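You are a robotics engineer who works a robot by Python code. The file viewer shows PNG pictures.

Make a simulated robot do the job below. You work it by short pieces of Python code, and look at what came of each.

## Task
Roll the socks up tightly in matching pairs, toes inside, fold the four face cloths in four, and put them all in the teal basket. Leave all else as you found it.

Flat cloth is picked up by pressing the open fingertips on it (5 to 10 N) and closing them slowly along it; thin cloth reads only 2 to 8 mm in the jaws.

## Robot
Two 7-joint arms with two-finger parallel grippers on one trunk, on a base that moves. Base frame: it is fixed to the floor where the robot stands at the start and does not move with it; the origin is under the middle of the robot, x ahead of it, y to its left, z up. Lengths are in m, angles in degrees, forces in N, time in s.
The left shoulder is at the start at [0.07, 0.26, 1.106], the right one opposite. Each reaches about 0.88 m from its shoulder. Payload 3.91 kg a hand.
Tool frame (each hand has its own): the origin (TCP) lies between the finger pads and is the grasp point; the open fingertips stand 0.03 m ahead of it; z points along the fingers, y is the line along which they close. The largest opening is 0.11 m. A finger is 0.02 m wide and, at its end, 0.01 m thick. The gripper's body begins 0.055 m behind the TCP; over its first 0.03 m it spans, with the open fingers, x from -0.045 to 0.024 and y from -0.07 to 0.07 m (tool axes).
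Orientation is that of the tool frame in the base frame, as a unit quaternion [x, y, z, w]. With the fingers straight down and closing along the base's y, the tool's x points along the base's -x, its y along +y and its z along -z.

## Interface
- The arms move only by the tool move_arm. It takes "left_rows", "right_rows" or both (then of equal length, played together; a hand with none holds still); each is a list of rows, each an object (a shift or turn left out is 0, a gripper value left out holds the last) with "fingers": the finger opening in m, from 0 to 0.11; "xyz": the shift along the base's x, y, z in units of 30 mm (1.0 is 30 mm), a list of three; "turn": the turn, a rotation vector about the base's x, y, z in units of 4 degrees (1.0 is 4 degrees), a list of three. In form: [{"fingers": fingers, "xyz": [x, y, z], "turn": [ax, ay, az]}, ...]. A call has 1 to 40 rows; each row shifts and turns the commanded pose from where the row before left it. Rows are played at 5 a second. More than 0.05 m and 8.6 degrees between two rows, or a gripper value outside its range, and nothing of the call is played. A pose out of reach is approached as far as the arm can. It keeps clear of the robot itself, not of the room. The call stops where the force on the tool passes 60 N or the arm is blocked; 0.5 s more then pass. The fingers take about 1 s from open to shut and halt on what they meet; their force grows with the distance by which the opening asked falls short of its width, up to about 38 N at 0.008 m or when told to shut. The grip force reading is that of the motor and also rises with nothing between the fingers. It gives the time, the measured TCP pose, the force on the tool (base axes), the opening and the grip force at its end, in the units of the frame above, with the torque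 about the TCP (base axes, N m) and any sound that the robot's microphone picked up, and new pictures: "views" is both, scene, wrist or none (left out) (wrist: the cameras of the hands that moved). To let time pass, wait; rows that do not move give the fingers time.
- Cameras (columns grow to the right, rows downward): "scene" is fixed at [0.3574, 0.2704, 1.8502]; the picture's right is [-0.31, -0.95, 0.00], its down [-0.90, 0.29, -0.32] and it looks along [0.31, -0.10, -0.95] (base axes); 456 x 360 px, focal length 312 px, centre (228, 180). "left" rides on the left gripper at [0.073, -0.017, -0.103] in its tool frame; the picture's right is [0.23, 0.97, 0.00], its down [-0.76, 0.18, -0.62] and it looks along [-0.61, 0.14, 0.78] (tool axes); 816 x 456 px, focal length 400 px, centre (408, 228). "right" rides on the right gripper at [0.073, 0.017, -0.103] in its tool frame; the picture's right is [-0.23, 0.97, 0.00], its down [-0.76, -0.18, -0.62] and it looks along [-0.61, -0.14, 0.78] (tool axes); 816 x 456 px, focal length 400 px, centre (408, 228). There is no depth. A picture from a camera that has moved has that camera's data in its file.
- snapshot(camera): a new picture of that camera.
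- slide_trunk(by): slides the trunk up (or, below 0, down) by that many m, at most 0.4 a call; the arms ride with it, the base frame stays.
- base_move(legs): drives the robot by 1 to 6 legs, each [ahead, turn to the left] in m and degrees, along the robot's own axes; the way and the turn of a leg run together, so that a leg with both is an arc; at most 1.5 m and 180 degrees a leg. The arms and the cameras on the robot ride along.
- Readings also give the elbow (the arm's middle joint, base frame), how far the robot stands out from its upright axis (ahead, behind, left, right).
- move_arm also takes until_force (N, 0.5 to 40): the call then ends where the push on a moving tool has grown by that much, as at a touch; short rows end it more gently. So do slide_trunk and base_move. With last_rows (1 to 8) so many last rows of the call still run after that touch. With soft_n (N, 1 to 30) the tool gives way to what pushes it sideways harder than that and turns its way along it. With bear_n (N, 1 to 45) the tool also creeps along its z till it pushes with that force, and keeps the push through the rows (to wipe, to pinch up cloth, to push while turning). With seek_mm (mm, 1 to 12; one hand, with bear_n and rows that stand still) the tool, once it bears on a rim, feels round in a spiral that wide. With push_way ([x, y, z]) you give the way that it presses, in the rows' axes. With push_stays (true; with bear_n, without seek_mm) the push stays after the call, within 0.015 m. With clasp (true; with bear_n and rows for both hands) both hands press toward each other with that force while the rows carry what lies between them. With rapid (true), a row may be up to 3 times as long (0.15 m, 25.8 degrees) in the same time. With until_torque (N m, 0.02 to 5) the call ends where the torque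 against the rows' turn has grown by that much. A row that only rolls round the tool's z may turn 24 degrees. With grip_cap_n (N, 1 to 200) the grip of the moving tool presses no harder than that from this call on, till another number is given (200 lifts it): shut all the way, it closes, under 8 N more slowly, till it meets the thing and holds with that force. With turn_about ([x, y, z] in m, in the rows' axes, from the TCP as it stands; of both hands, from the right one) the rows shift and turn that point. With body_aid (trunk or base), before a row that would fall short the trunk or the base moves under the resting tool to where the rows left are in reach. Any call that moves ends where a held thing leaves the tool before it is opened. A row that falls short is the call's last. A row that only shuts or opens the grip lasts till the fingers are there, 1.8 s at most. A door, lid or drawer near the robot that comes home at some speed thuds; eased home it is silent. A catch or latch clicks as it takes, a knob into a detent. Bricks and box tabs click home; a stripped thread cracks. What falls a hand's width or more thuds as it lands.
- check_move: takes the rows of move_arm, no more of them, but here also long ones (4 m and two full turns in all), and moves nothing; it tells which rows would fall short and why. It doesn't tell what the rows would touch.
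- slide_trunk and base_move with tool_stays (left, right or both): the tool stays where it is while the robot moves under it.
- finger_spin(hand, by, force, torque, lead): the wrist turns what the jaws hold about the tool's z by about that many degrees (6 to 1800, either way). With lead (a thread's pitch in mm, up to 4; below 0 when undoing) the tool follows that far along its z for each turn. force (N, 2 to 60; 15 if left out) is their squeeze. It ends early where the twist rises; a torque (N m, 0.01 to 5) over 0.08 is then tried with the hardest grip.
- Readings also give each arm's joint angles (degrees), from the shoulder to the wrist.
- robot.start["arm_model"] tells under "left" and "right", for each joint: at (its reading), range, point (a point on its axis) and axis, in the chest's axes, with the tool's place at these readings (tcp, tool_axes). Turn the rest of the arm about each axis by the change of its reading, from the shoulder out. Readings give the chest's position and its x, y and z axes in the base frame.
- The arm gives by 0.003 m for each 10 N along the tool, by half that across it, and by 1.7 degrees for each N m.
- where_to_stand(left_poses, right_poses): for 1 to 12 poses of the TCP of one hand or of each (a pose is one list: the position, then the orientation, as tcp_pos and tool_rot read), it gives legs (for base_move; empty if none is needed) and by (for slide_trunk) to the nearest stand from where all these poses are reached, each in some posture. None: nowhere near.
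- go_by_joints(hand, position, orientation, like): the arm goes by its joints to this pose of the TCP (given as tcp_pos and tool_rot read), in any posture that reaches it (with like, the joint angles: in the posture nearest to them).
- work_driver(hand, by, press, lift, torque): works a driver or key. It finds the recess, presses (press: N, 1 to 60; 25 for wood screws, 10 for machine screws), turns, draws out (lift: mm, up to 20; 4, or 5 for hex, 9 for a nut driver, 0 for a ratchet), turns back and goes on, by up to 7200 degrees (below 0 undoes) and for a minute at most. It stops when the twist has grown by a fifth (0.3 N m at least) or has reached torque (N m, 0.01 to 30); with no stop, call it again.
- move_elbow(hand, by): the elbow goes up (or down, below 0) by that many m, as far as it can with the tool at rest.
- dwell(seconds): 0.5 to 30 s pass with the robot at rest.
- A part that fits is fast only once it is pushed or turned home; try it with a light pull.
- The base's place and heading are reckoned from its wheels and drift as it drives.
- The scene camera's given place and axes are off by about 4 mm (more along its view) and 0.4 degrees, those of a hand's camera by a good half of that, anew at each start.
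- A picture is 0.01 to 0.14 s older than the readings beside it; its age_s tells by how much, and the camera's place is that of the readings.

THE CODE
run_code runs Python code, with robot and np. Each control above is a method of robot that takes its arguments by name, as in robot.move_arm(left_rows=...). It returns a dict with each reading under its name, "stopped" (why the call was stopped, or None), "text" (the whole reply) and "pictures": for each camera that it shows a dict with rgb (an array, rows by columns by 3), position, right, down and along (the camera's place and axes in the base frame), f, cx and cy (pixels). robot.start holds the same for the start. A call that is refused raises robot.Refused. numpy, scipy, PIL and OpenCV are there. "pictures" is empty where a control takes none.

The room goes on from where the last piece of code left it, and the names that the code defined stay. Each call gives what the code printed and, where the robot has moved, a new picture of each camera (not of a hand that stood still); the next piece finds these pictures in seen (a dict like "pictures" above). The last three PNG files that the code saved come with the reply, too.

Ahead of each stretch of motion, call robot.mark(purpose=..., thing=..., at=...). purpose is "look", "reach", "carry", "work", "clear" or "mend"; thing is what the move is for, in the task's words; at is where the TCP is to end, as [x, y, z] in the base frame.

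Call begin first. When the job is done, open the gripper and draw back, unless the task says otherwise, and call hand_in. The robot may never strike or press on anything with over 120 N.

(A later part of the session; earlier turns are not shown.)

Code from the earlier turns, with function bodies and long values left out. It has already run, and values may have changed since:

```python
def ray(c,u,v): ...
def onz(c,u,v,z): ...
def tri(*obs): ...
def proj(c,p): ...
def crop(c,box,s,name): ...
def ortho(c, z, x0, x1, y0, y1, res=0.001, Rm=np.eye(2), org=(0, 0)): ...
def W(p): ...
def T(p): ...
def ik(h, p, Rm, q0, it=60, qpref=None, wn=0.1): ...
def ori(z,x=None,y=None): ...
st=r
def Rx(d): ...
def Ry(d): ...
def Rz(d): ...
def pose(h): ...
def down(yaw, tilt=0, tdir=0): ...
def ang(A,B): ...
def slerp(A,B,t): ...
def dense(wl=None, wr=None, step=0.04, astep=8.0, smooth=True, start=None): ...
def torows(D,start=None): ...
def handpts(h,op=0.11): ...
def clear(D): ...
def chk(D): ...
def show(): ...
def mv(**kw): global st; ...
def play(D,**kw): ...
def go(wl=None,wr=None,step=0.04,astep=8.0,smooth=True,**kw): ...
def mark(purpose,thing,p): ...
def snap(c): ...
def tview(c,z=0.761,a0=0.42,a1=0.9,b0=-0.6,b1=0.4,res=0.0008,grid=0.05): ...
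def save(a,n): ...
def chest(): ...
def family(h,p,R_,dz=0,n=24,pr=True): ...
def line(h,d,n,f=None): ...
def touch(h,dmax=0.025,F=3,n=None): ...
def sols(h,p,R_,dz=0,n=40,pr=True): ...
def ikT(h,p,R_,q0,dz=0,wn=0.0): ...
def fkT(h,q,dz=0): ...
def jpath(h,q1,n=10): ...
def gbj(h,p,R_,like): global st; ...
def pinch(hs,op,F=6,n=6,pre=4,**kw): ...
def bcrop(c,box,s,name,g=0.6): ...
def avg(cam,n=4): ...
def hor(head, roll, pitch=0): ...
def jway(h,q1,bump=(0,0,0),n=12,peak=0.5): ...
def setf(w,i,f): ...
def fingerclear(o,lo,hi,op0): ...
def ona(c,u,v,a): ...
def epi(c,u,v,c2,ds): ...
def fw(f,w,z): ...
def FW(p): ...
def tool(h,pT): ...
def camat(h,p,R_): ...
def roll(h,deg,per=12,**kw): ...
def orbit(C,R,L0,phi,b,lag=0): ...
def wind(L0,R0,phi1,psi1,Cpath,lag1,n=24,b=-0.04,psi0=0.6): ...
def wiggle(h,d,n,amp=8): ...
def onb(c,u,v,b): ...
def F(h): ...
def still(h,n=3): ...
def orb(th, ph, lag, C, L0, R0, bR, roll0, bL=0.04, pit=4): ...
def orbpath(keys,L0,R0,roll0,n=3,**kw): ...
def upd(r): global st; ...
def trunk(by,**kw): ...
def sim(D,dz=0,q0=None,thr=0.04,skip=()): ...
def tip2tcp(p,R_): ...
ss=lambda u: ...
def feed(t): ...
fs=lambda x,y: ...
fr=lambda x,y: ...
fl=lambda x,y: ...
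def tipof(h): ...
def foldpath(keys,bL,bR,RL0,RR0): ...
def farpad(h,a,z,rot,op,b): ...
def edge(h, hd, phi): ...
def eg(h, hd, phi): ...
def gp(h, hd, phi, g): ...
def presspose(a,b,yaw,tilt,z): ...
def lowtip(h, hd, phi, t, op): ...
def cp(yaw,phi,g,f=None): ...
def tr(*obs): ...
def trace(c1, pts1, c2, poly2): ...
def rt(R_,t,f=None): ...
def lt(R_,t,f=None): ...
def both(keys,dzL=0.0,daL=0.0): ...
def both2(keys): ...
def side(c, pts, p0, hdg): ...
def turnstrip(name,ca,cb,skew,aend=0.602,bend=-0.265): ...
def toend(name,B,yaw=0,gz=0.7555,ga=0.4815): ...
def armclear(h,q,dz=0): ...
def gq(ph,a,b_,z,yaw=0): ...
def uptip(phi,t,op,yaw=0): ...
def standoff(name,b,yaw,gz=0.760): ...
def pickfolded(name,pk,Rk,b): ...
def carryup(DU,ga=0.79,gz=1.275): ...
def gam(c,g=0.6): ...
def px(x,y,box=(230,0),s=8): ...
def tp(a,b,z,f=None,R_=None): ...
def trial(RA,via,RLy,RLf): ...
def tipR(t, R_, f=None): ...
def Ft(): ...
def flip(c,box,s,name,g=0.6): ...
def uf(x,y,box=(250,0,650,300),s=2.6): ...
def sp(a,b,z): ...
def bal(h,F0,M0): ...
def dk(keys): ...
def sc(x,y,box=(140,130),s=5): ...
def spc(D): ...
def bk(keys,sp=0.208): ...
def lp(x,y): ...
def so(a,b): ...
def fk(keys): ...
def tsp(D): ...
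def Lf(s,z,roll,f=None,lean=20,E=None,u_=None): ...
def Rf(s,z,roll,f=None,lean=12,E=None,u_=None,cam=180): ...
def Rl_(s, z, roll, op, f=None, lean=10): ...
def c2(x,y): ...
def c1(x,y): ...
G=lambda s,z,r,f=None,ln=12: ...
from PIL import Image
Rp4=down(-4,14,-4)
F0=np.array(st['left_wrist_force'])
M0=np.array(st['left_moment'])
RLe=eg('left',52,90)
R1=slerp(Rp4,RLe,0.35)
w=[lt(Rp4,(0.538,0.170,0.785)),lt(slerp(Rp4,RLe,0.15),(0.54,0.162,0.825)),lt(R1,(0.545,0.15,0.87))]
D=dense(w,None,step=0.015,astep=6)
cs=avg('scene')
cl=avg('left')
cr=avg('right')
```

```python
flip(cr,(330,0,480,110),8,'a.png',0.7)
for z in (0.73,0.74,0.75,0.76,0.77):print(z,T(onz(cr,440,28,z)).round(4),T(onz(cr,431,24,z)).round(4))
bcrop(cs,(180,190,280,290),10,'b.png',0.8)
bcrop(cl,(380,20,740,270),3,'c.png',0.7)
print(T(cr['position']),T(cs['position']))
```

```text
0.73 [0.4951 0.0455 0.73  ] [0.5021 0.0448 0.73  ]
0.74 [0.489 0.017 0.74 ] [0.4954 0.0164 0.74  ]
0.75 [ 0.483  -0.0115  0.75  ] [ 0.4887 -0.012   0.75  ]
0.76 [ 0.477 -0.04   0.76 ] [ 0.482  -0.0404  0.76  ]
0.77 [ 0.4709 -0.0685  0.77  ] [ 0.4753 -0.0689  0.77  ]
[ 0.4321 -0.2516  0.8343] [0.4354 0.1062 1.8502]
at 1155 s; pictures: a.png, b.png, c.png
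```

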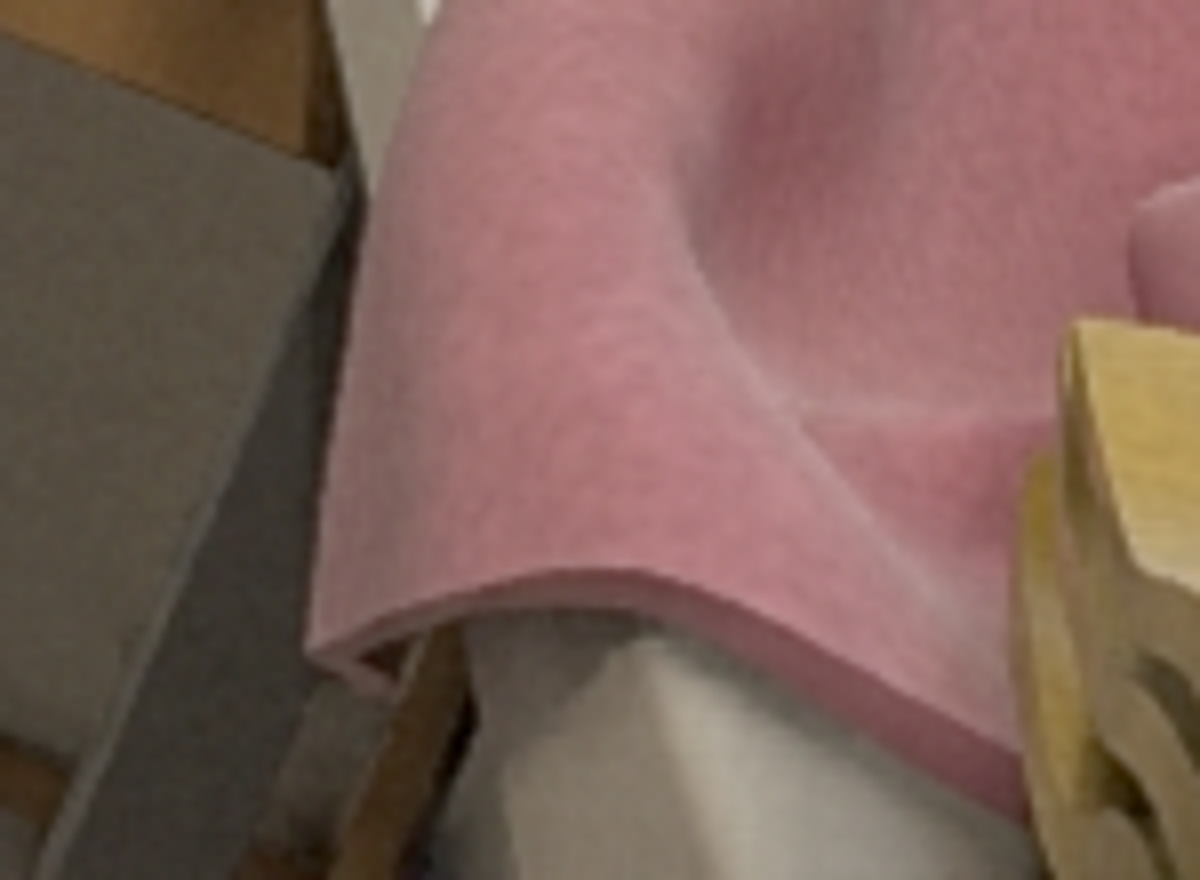

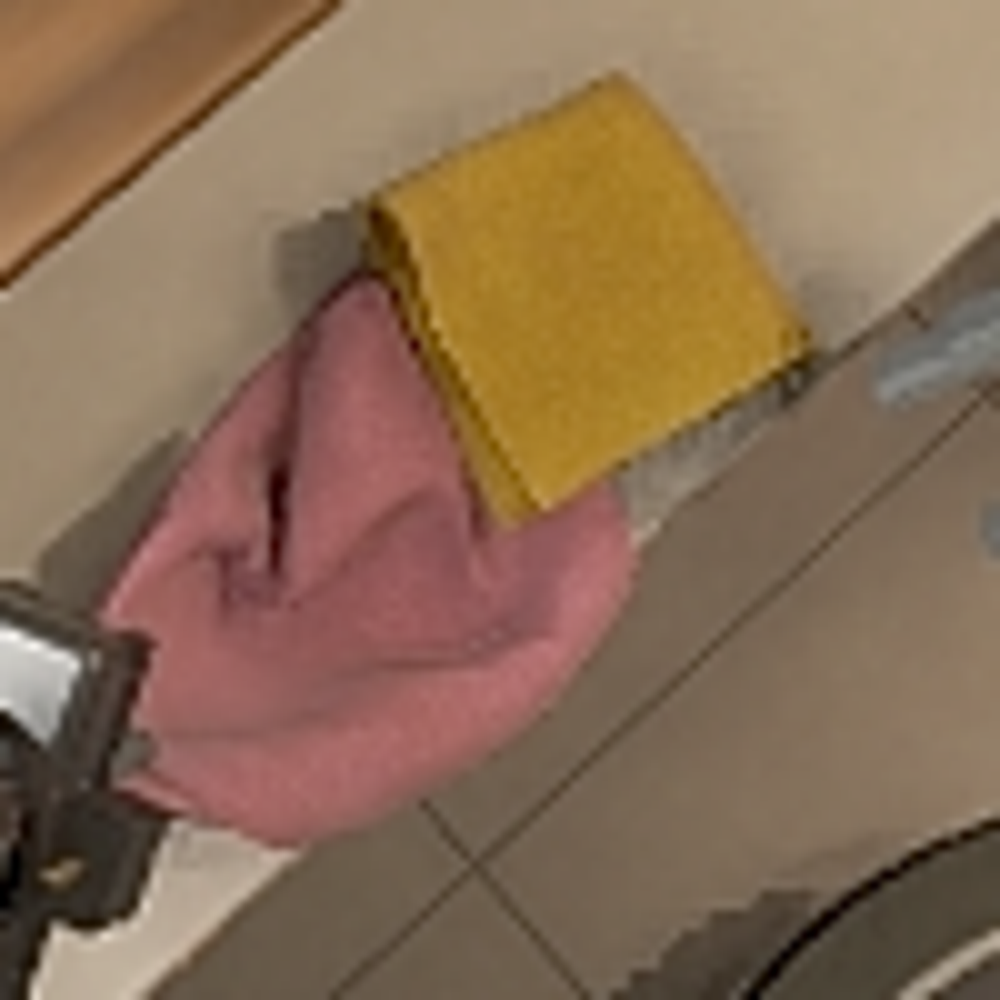

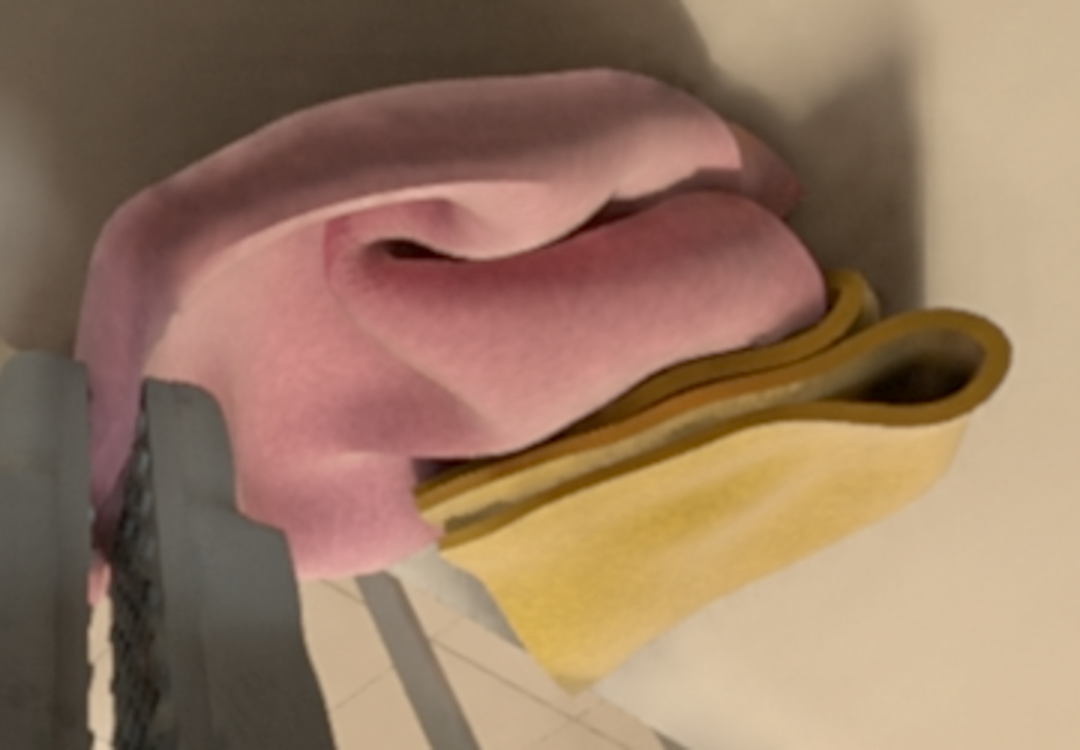

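```python
for hd in (40,50,60):
  for ph in (0,10,20,35):
    k=lowtip('right',hd,ph,(0.491,0.010,0.737),0.05)
    w=[(k[0]+[-0.03,-0.04,0.03],slerp(pose('right')[1],k[1],0.7),0.05),k]
    D=dense(None,w,step=0.02);print(hd,ph,clear(D),end=' ');sim(D,thr=0.06)
```

```text
40 0 {} right q [ 21.  27. -91. 115.  49. -15. -75.] el [ 0.26 -0.41  0.78] err 0.0 margin 5 {'table': (0.004, 7), 'blue': (0.006, 4)}
40 10 {} right q [ 24.  27. -90. 119.  46. -26. -68.] el [ 0.27 -0.42  0.79] err 0.0 margin 5 {'table': (-0.0, 7), 'blue': (0.013, 4)}
40 20 {} right q [ 28.  28. -90. 123.  41. -38. -58.] el [ 0.29 -0.42  0.8 ] err 0.0 margin 5 {'table': (-0.005, 7), 'blue': (0.023, 5)}
40 35 {} right q [ 42.  30. -95. 125.  24. -52. -26.] el [ 0.36 -0.44  0.85] err 0.0 margin 6 {'table': (-0.01, 7), 'blue': (0.057, 6)}
50 0 {('right', 'table'): (0.019, 7)} right q [ 30.  32. -96. 114.  40. -11. -64.] el [ 0.29 -0.45  0.81] err 0.0 margin 6 {'table': (0.004, 7), 'blue': (0.017, 5)}
50 10 {('right', 'table'): (0.017, 7)} right q [ 33.  33. -96. 118.  37. -20. -54.] el [ 0.31 -0.45  0.83] err 0.0 margin 6 {'table': (-0.0, 7), 'blue': (0.025, 6)}
50 20 {('right', 'table'): (0.014, 7)} right q [ 38.  34. -97. 120.  31. -28. -41.] el [ 0.33 -0.46  0.85] err 0.0 margin 6 {'table': (-0.005, 7), 'blue': (0.037, 6)}
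50 35 {('right', 'table'): (0.009, 7)} right q [  48.   35. -100.  122.   17.  -36.  -15.] el [ 0.37 -0.46  0.89] err 0.0 margin 7 {'table': (-0.01, 7)}
60 0 {('right', 'table'): (-0.009, 7)} right q [ 37.  35. -99. 112.  32.  -4. -54.] el [ 0.32 -0.47  0.85] err 0.0 margin 7 {'table': (-0.009, 7), 'blue': (0.032, 6)}
60 10 {('right', 'table'): (-0.01, 7)} right q [  40.   36. -100.  114.   28.  -10.  -43.] el [ 0.34 -0.47  0.86] err 0.0 margin 7 {'table': (-0.01, 7), 'blue': (0.04, 7)}
60 20 {('right', 'table'): (-0.011, 7)} right q [  44.   37. -100.  116.   24.  -15.  -31.] el [ 0.35 -0.47  0.87] err 0.0 margin 7 {'table': (-0.011, 7), 'blue': (0.052, 7)}
60 35 {('right', 'table'): (-0.013, 7)} right q [  51.   37. -102.  117.   14.  -19.  -10.] el [ 0.38 -0.48  0.9 ] err 0.0 margin 7 {'table': (-0.013, 7)}
at 1155 s; pictures: none, as the robot has not moved
```

```python
k=lowtip('right',50,15,(0.470,-0.025,0.738),0.05)
for q,el,m in sols('right',k[0],k[1],n=60,pr=False):print(q.round(0),el.round(2),round(m),{n:v for n,v in armclear('right',q).items() if v<0.08})
```

```text
[-14.  -0.  -3. 123. -52. -23. -64.] [ 0.07 -0.27  0.73] 21 {'table': 0.019}
[-14.  -9.   6. 123. -64. -24. -65.] [ 0.07 -0.22  0.74] 14 {'table': 0.019}
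[-10.  15. -21. 124. -30. -21. -61.] [ 0.09 -0.36  0.74] 20 {'table': 0.019}
[-10. -22.  23. 122. -84. -27. -67.] [ 0.1  -0.14  0.75] 0 {'table': 0.019}
[ -5.  25. -36. 124. -14. -21. -58.] [ 0.13 -0.41  0.76] 20 {'table': 0.019}
[  1.  30. -46. 124.  -4. -20. -57.] [ 0.16 -0.44  0.77] 20 {'table': 0.019, 'blue': 0.052}
[  8.  35. -58. 124.   6. -20. -55.] [ 0.19 -0.47  0.79] 20 {'table': 0.019, 'blue': 0.015}
[ 17.  38. -73. 124.  17. -21. -53.] [ 0.23 -0.48  0.81] 20 {'table': 0.019, 'blue': -0.004}
[ 25.  39. -86. 124.  27. -21. -52.] [ 0.27 -0.49  0.83] 20 {'table': 0.019, 'blue': 0.005}
[  44.   37. -114.  123.   48.  -22.  -49.] [ 0.34 -0.48  0.87] 21 {'table': 0.019, 'blue': 0.047}
[  55.   31. -133.  123.   64.  -24.  -47.] [ 0.39 -0.45  0.9 ] 14 {'table': 0.019}
[  62.   24. -146.  122.   77.  -26.  -45.] [ 0.43 -0.41  0.92] 1 {'table': 0.019}
at 1155 s; pictures: none, as the robot has not moved
```

```python
k=lowtip('right',50,22,(0.474,-0.020,0.737),0.05)
pR,RR_=pose('right')
w=[(0.45*pR+0.55*k[0]+[-0.004,0.012,0.008],slerp(RR_,k[1],0.5),0.05),k]
D=dense(None,w,step=0.016,astep=6);print(clear(D));sim(D,thr=0.07)
mark('reach','pink face cloth',k[0]);play(D,until_force=None) if False else play(D);show()
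cs=avg('scene');cr2=avg('right');bcrop(cr2,(0,0,816,456),1.4,'a.png',0.7)
bcrop(cs,(190,190,290,290),10,'b.png',0.8)
```

```text
{}
right q [ 37.  39. -98. 124.  31. -27. -40.] el [ 0.32 -0.49  0.86] err 0.0 margin 6 {'table': (0.012, 7), 'blue': (0.03, 7)}
  > ["right joints allow a turn about the tool's z of: [210.0, -130.0]"]
left p [0.5548 0.163  0.8945] z [-0.02 -0.25 -0.97] x [ 0.89  0.44 -0.14] op 0.0054 gf 13.9 F [ 0.5 -0.3  0.1] q [112.6, 32.7, -115.7, 111.6, -56.2, 17.0, 17.8] el [0.44 0.43 1.22]
right p [ 0.4654 -0.0432  0.7672] z [ 0.59  0.77 -0.24] x [ 0.71 -0.64 -0.29] op 0.05 gf 0.1 F [ 0.4 -0.5 -0.6] q [36.7, 39.3, -96.5, 125.2, 29.8, -27.6, -40.3] el [ 0.31 -0.49  0.85]
t 1157.1 chest z 1.1027 stopped None []
at 1157 s; pictures: scene, right, a.png, b.png
```

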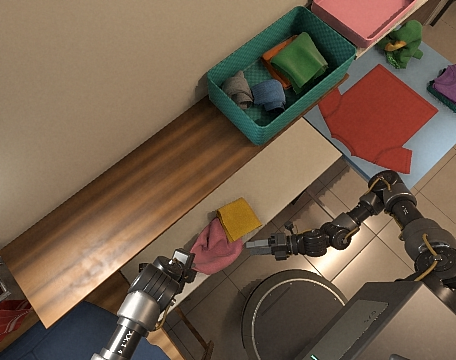

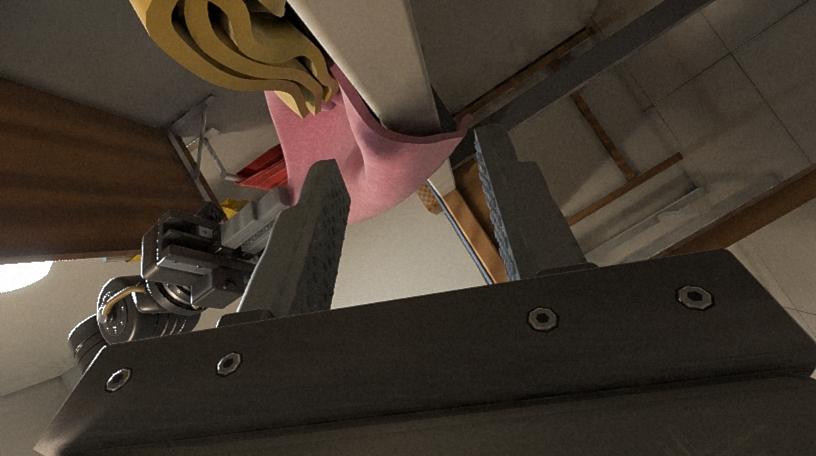

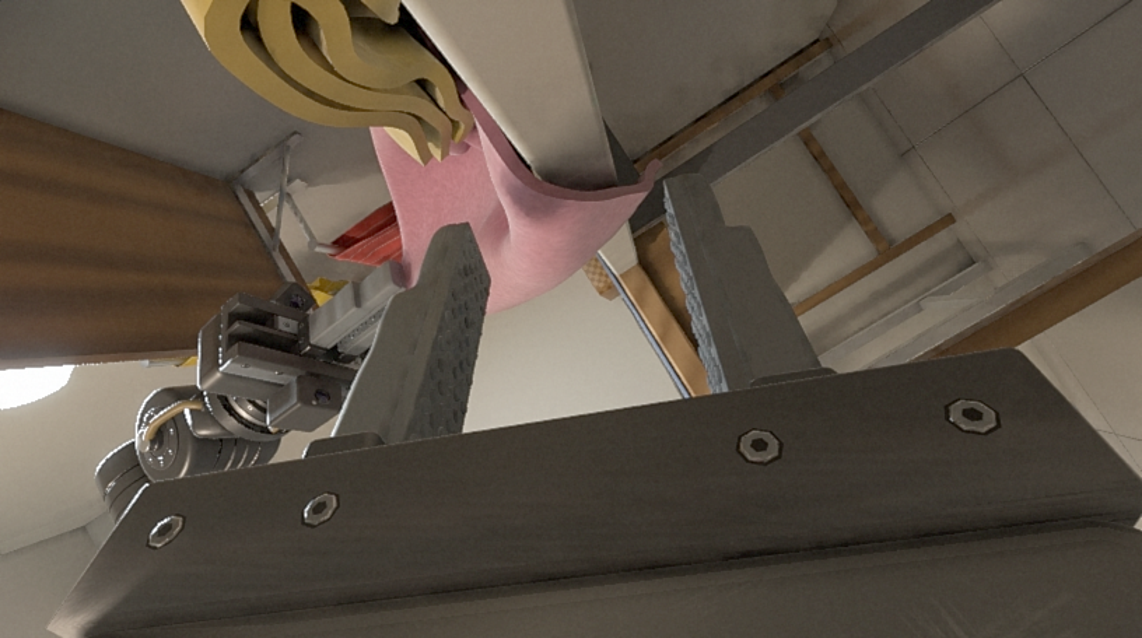

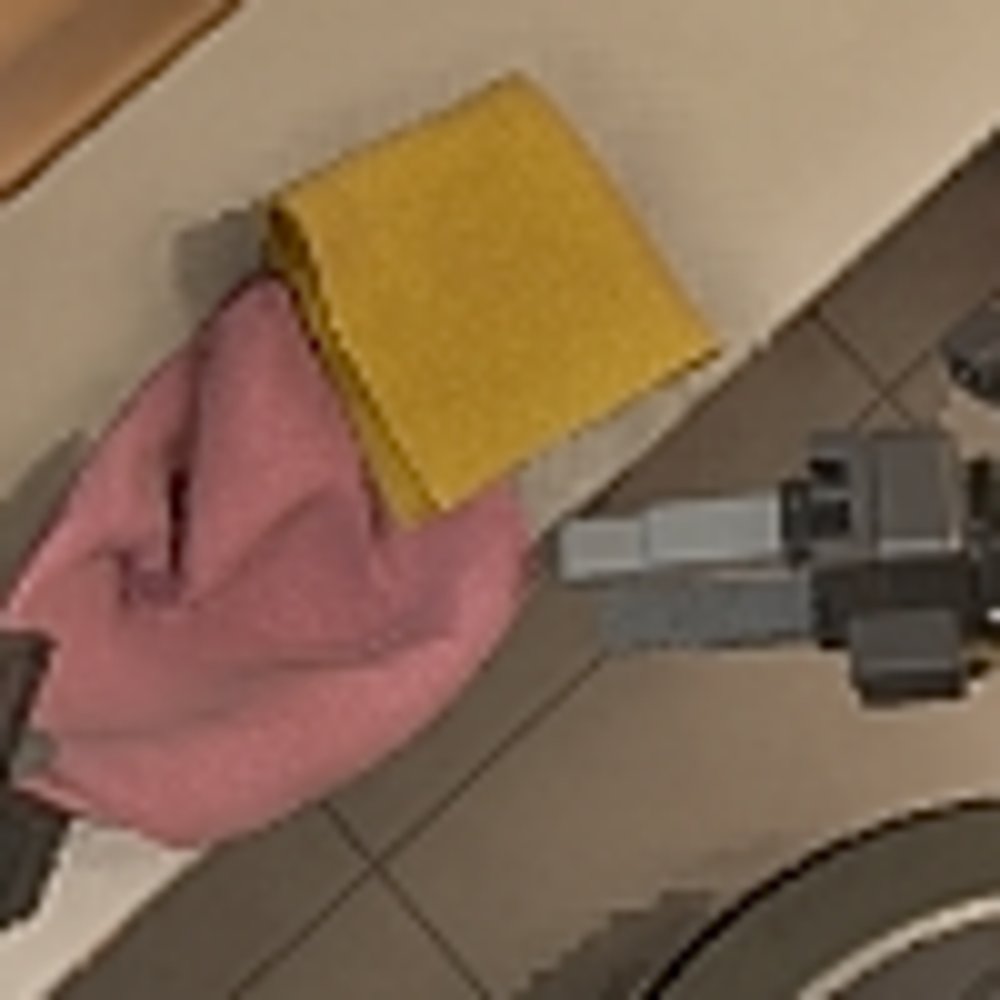

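```python
im=Image.fromarray(gam(cr2,0.55)['rgb']).crop((320,50,530,240)).resize((1260,1140),Image.BICUBIC).rotate(-115,expand=False);im.save('a.png')
bcrop(cr2,(400,90,520,190),10,'b.png',0.55)
print(tr((cr,441.3,28.5),(cr2,465,135)))
print(tr((cr,432,24),(cr2,470,114)))
trace(cr,[(420,36),(405,38),(390,34),(370,20)],cr2,[(335,70),(355,100),(370,125),(385,136),(410,140),(440,138),(465,133)])
```

```text
(array([0.4944, 0.0483, 0.729 ]), [0.0003, 0.0003])
(array([0.5116, 0.0876, 0.7146]), [0.0002, 0.0002])
(420, 36) [0.495  0.0004 0.7545] [0.0, 0.0]
(405, 38) [ 0.4993 -0.0135  0.7631] [0.0001, 0.0001]
(390, 34) [ 0.5073 -0.0171  0.7652] [0.0, 0.0]
(370, 20) [ 0.5184 -0.0251  0.7647] [0.0001, 0.0001]
at 1157 s; pictures: a.png, b.png
```

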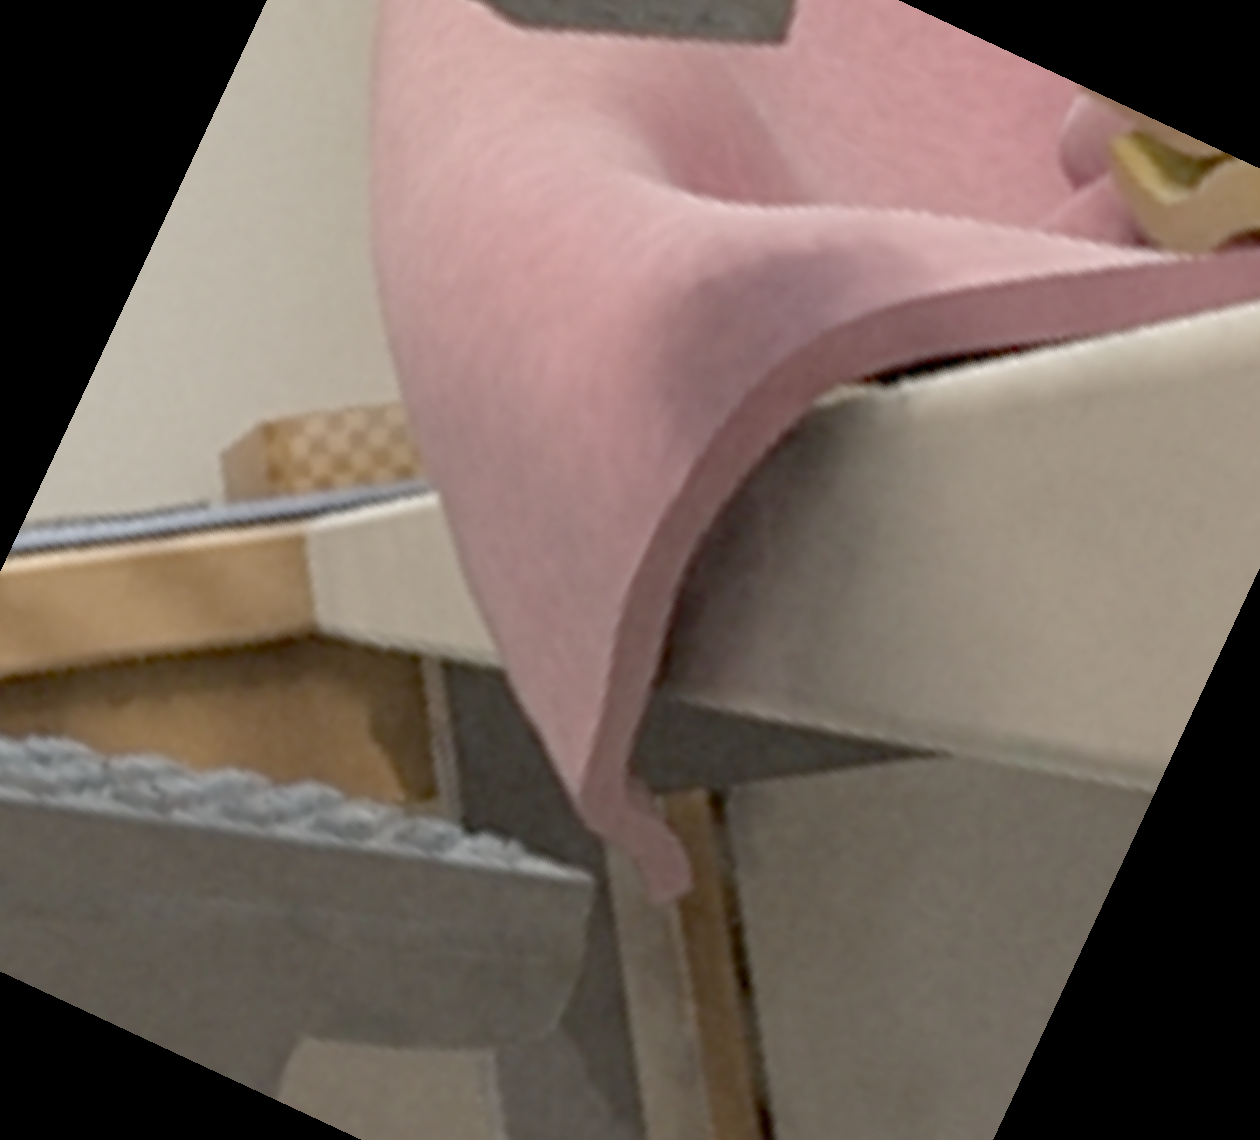

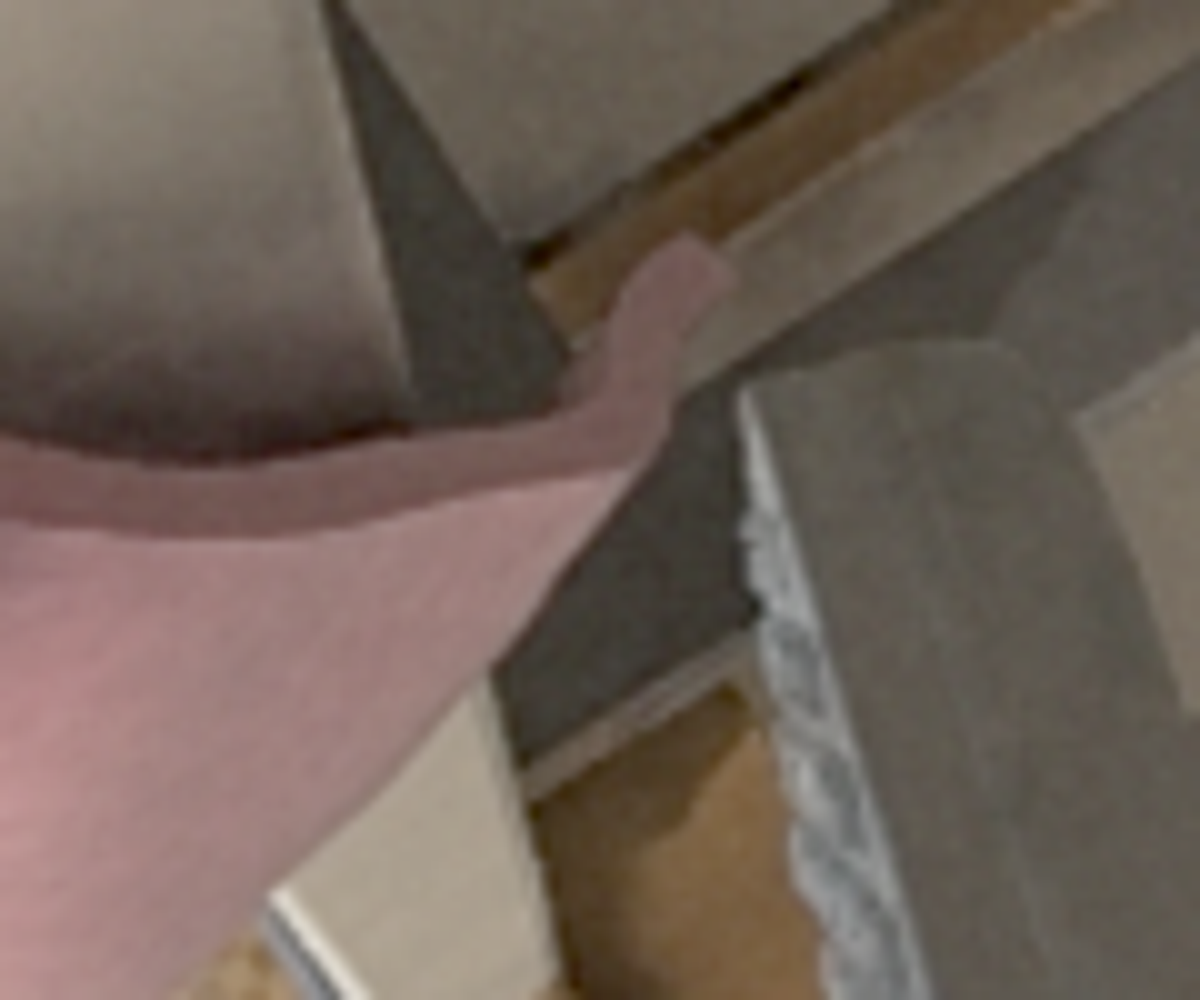

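```python
pL,RL_=pose('left');pR,RR_=pose('right')
RW=hor(68,180,8)
RL2=eg('left',45,90)
wl=[lt(slerp(RL_,RL2,0.5),(0.53,0.145,0.915)),lt(slerp(RL_,RL2,0.9),(0.525,0.12,0.965)),lt(RL2,(0.525,0.06,1.005))]
wr=[rt(slerp(RR_,RW,0.3),(0.455,-0.06,0.79),0.06),rt(slerp(RR_,RW,0.7),(0.45,-0.10,0.82),0.06),rt(RW,(0.45,-0.12,0.835),0.06)]
D=dense(wl,wr,step=0.015,astep=6);chk(D);sim(D,thr=0.06)
```

```text
rows 16 clear {('left', 'shelf'): (0.005, 1)} | every row is in reach
left q [110.  44. -96. 120. -42.  22.  91.] el [0.41 0.49 1.2 ] err 0.0 margin 24 {'shelf': (0.005, 1)}
right q [ 49.  64. -99. 132.  14.   0.  46.] el [ 0.28 -0.6   0.97] err 0.0 margin 9 {'table': (0.017, 0), 'blue': (0.026, 0)}
at 1157 s; pictures: scene
```

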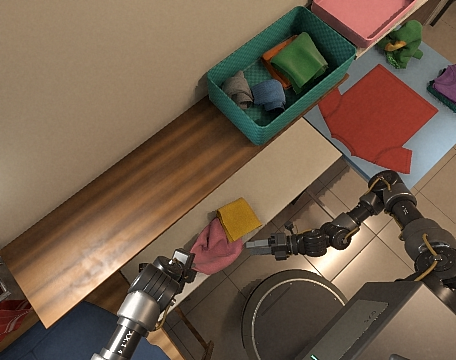

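```python
wl=[lt(slerp(RL_,RL2,0.4),(0.515,0.147,0.905)),lt(slerp(RL_,RL2,0.85),(0.515,0.125,0.955)),lt(RL2,(0.52,0.07,0.995))]
D=dense(wl,wr,step=0.015,astep=6);print(clear(D));sim(D,thr=0.06)
mark('work','pink face cloth',wl[-1][0]);play(D);show()
cs=avg('scene');cl=avg('left');cr=avg('right');flip(cl,(0,0,816,456),1.4,'a.png',0.7);flip(cr,(0,0,816,456),1.4,'b.png',0.6)
Image.fromarray(tview(cs,0.765,0.40,0.75,-0.25,0.35,0.0005)).save('c.png')
```

```text
{('left', 'shelf'): (0.009, 0)}
left q [109.  46. -98. 121. -41.  21.  90.] el [0.4  0.5  1.19] err 0.0 margin 23 {'shelf': (0.009, 0)}
right q [ 49.  64. -99. 132.  14.   0.  46.] el [ 0.28 -0.6   0.97] err 0.0 margin 10 {'table': (0.018, 0), 'blue': (0.027, 0)}
  > ["left joints allow a turn about the tool's z of: [260.0, -80.0]", "right joints allow a turn about the tool's z of: [120.0, -210.0]"]
left p [0.5197 0.0978 1.0095] z [ 0.   -0.71 -0.7 ] x [ 0.    0.7  -0.71] op 0.0054 gf 13.6 F [-0.  -1.3 -0.4] q [109.2, 46.0, -97.4, 121.3, -41.5, 21.1, 89.8] el [0.4  0.5  1.19]
right p [ 0.4383 -0.1478  0.8395] z [ 0.37  0.92 -0.14] x [-0.06 -0.13 -0.99] op 0.0598 gf 0.0 F [ 0.5 -0.4 -0.9] q [50.2, 63.7, -100.2, 132.8, 15.2, -0.2, 46.4] el [ 0.28 -0.6   0.97]
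t 1160.6 chest z 1.1019 stopped None []
at 1162 s; pictures: scene, right, left, a.png, b.png, c.png
```

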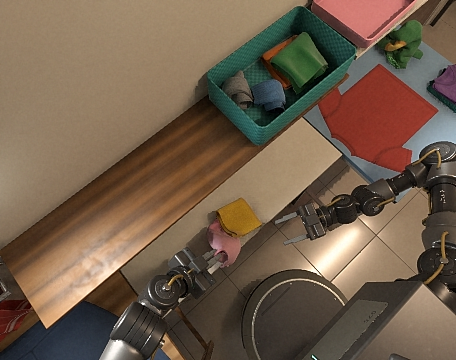

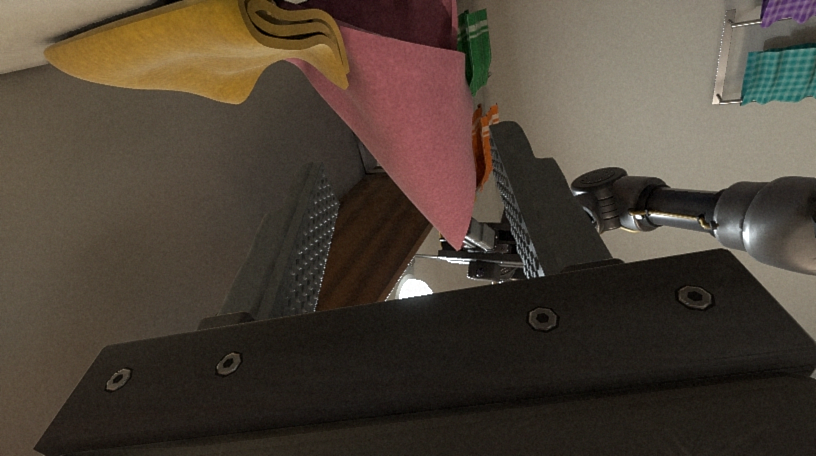

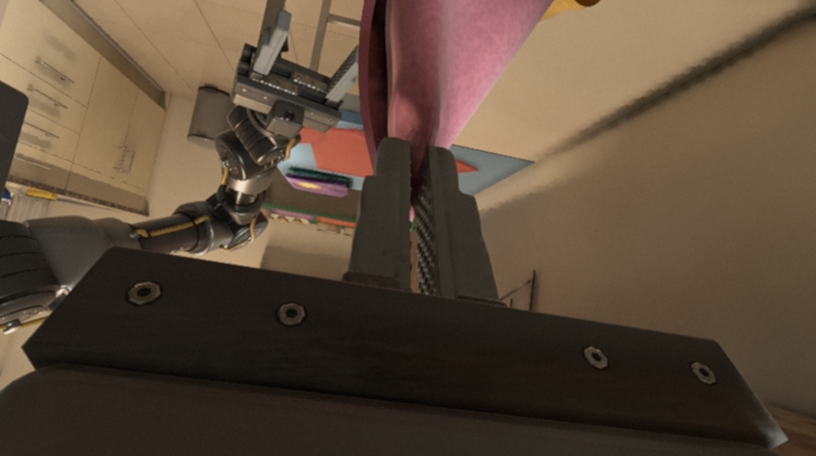

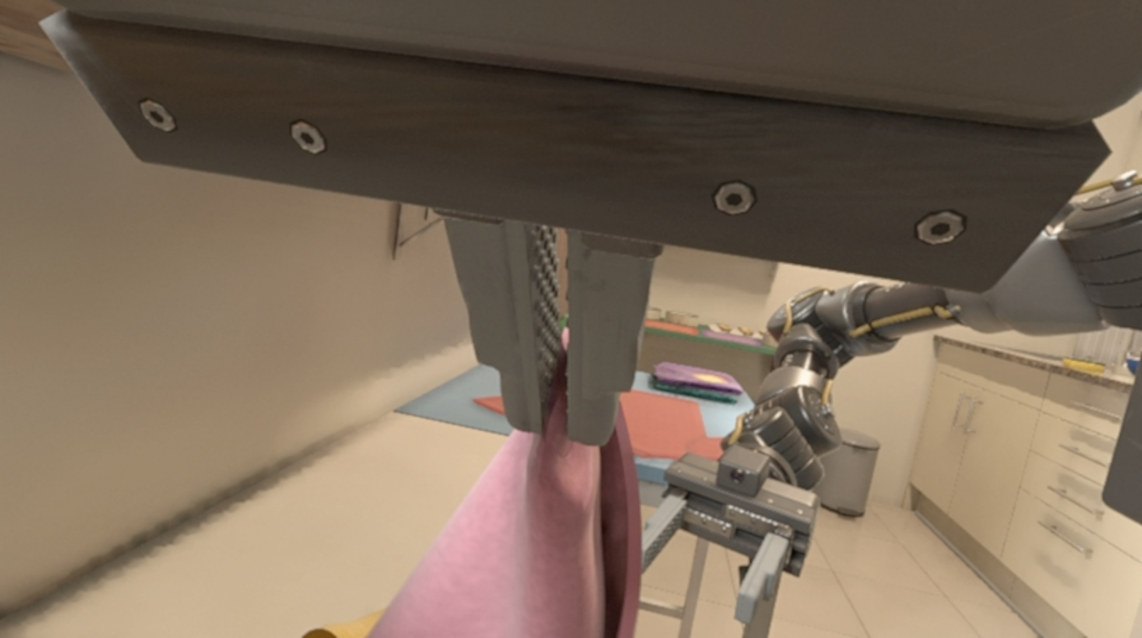

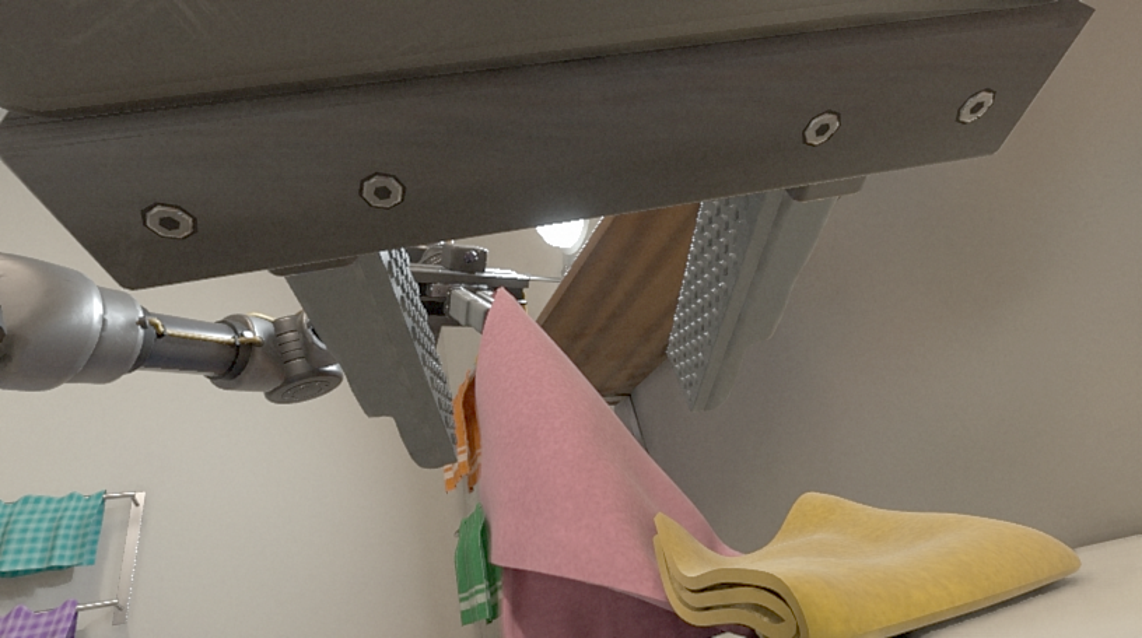

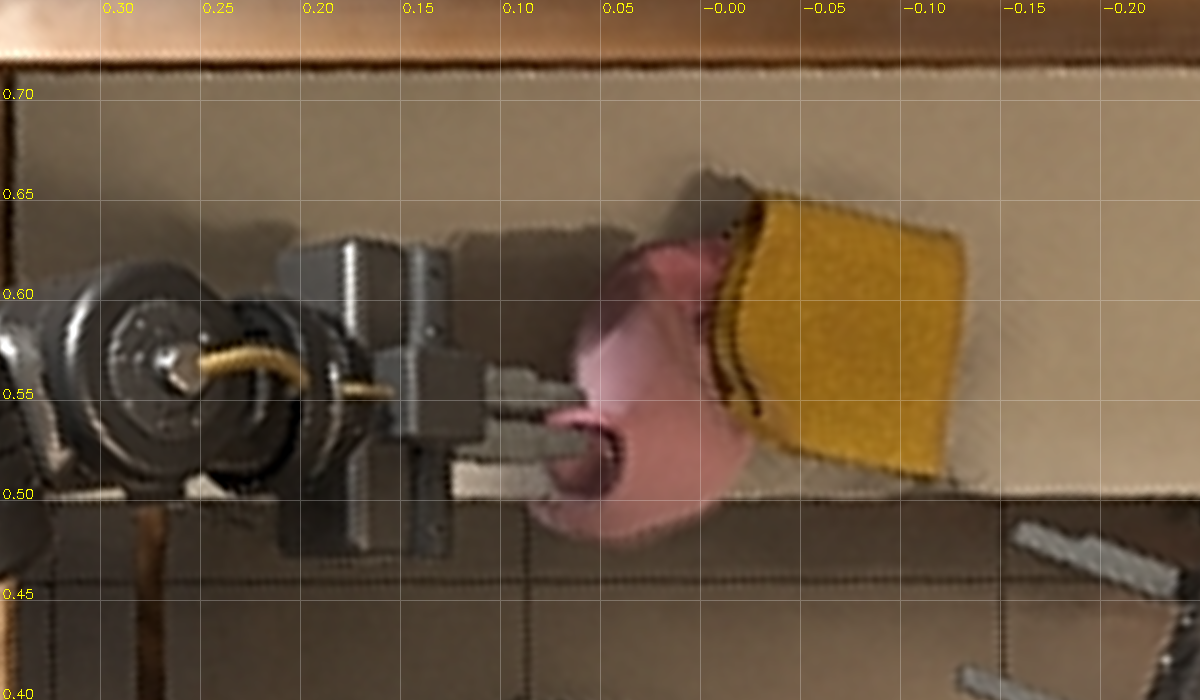

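```python
flip(cr,(200,0,520,270),4,'a.png',0.55)
bcrop(cs,(185,190,275,280),11,'b.png',0.8)
for z in (0.79,0.80,0.81,0.82,0.83,0.84):print(z,T(onz(cr,465,53,z)).round(3),T(onz(cr,348,87,z)).round(3))
```

```text
0.79 [ 0.397 -0.192  0.79 ] [ 0.409 -0.202  0.79 ]
0.8 [ 0.419 -0.126  0.8  ] [ 0.447 -0.148  0.8  ]
0.81 [ 0.441 -0.059  0.81 ] [ 0.484 -0.094  0.81 ]
0.82 [0.463 0.007 0.82 ] [ 0.521 -0.04   0.82 ]
0.83 [0.485 0.074 0.83 ] [0.558 0.013 0.83 ]
0.84 [0.507 0.14  0.84 ] [0.595 0.067 0.84 ]
at 1162 s; pictures: a.png, b.png
```

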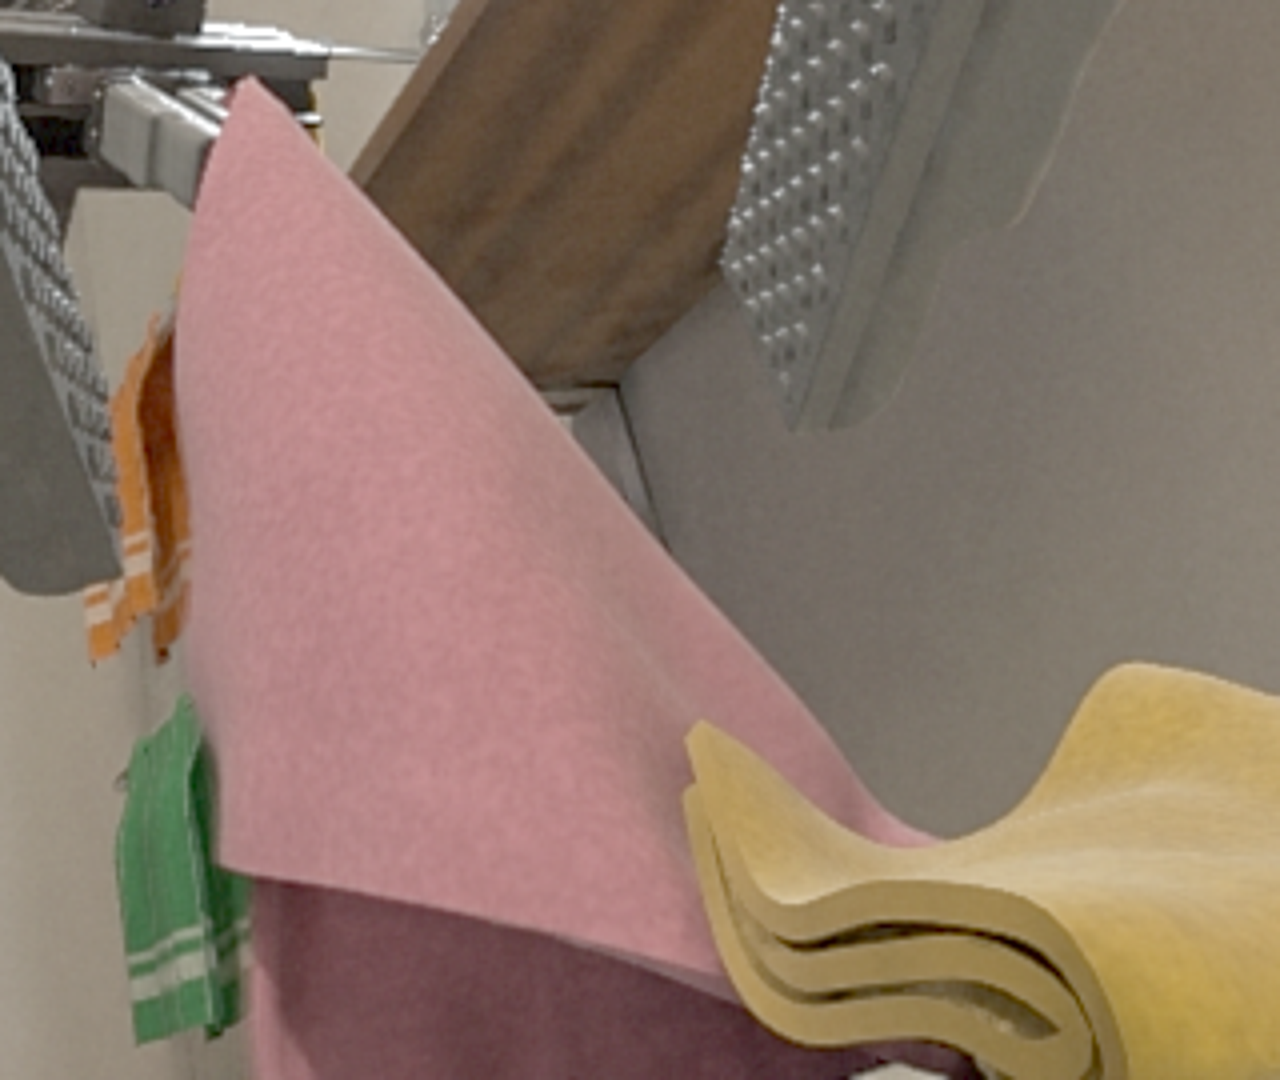

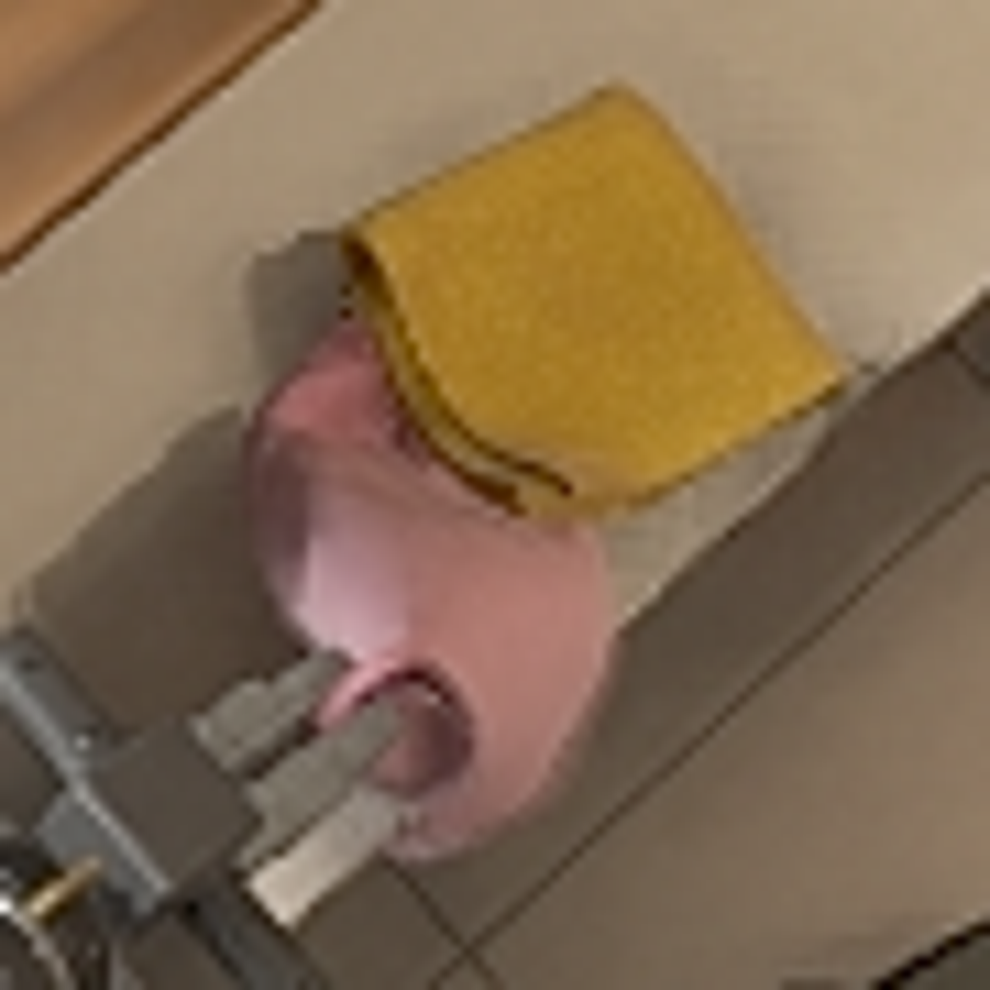

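```python
pL,RL_=pose('left');pR,RR_=pose('right')
def PY(a,b,z,hd,pt=50,f=None): return lt(hor(hd,180,pt),(a,b,z),f)
def PYu(a,b,z,hd,pt=50,f=None): return tipR((a,b,z),hor(hd,180,pt),f)
for h0,h1,pt in ((35,70,50),(45,80,50),(55,90,50),(45,80,45)):
    wA=[PYu(0.50,-0.115,0.85,(68+h0)/2,28,0.06),PYu(0.57,-0.095,0.82,h0,pt,0.06),PYu(0.573,-0.093,0.775,h0,pt,0.06)]
    wB=[PYu(0.60,-0.17,0.772,h0+(h1-h0)*0.4,pt),PYu(0.66,-0.322,0.772,h1,pt)]
    D=dense(None,wA+wB,step=0.02);print(h0,h1,pt,clear(D));sim(D,thr=0.05)
wl=[lt(RL2,(0.505,-0.02,0.99)),lt(RL2,(0.495,-0.20,0.985))]
D=dense(wl,None,step=0.02);sim(D)
```

```text
35 70 50 {}
right q [  96.   52. -121.   87.  -28.   25.   65.] el [ 0.38 -0.56  1.11] err 0.0 margin 2 {'table': (0.008, 14), 'shelf': (0.032, 22)}
45 80 50 {}
right q [  93.   50. -116.   80.  -36.   34.   52.] el [ 0.4  -0.54  1.1 ] err 0.0 margin 4 {'table': (0.008, 14), 'shelf': (0.017, 22), 'bFront': (0.036, 22), 'bRight': (0.048, 22)}
55 90 50 {}
right q [  93.   45. -118.   72.  -42.   43.   40.] el [ 0.42 -0.52  1.1 ] err 0.0 margin 7 {'table': (0.008, 14), 'shelf': (0.004, 22), 'bFront': (0.024, 22), 'bRight': (0.037, 22)}
45 80 45 {}
right q [  90.   51. -114.   78.  -33.   38.   51.] el [ 0.39 -0.55  1.09] err 0.0 margin 4 {'table': (0.009, 13), 'shelf': (0.032, 21)}
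left q [106.   5. -94. 105. -39.   4. 108.] el [0.49 0.25 1.21] err 0.0 margin 22 {}
at 1162 s; pictures: none, as the robot has not moved
```

```python
h0,h1,pt=45,80,46
wA=[PYu(0.505,-0.105,0.85,58,27,0.052),PYu(0.565,-0.088,0.825,h0,pt,0.052),PYu(0.578,-0.080,0.800,h0,pt,0.052),PYu(0.578,-0.080,0.780,h0,pt,0.052)]
D=dense(None,wA,step=0.018,astep=6);chk(D);sim(D,thr=0.05)
F0=np.array(st['right_wrist_force']);M0=np.array(st['right_moment'])
mark('reach','yellow face cloth',wA[-1][0]);play(D)
def tipRof():
    p,R_=pose('right');return p+R_@np.array([0.01,0,0.03])
print(tipRof(),T(st['right_wrist_force']));F0=np.array(st['right_wrist_force'])
mv(right_rows=[{},{},{},{}],bear_n=4,push_way=[0,0,-1]);print(tipRof(),T(np.array(st['right_wrist_force'])-F0));show()
cs=avg('scene');cr=avg('right');flip(cr,(0,0,816,456),1.4,'b.png',0.6)
bcrop(cs,(185,180,285,280),10,'a.png',0.8)
```

```text
rows 11 clear {} | every row is in reach
right q [  86.   34. -107.  122.  -34.  -38.  113.] el [ 0.46 -0.46  1.07] err 0.0 margin 6 {'table': (0.017, 10)}
  > ["right joints allow a turn about the tool's z of: [60.0, -290.0]"]
[ 0.5787 -0.0796  0.7794] [ 0.0123 -0.2233  1.1   ]
  > ["right joints allow a turn about the tool's z of: [60.0, -290.0]"]
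[ 0.5787 -0.0797  0.7776] [-0.0123  0.2233  0.7   ]
left p [0.5198 0.0985 1.0091] z [ 0.   -0.71 -0.7 ] x [ 0.    0.7  -0.71] op 0.0054 gf 13.8 F [ 0.2 -1.3 -0.5] q [109.0, 46.1, -97.5, 121.3, -41.4, 21.0, 89.6] el [0.4  0.5  1.19]
right p [ 0.569  -0.0893  0.8061] z [ 0.49  0.49 -0.72] x [-0.51 -0.51 -0.69] op 0.052 gf 0.1 F [0.  0.  1.8] q [84.2, 34.0, -106.0, 121.7, -34.4, -38.6, 112.1] el [ 0.46 -0.46  1.06]
t 1165.6 chest z 1.103 stopped None []
at 1166 s; pictures: scene, right, b.png, a.png
```

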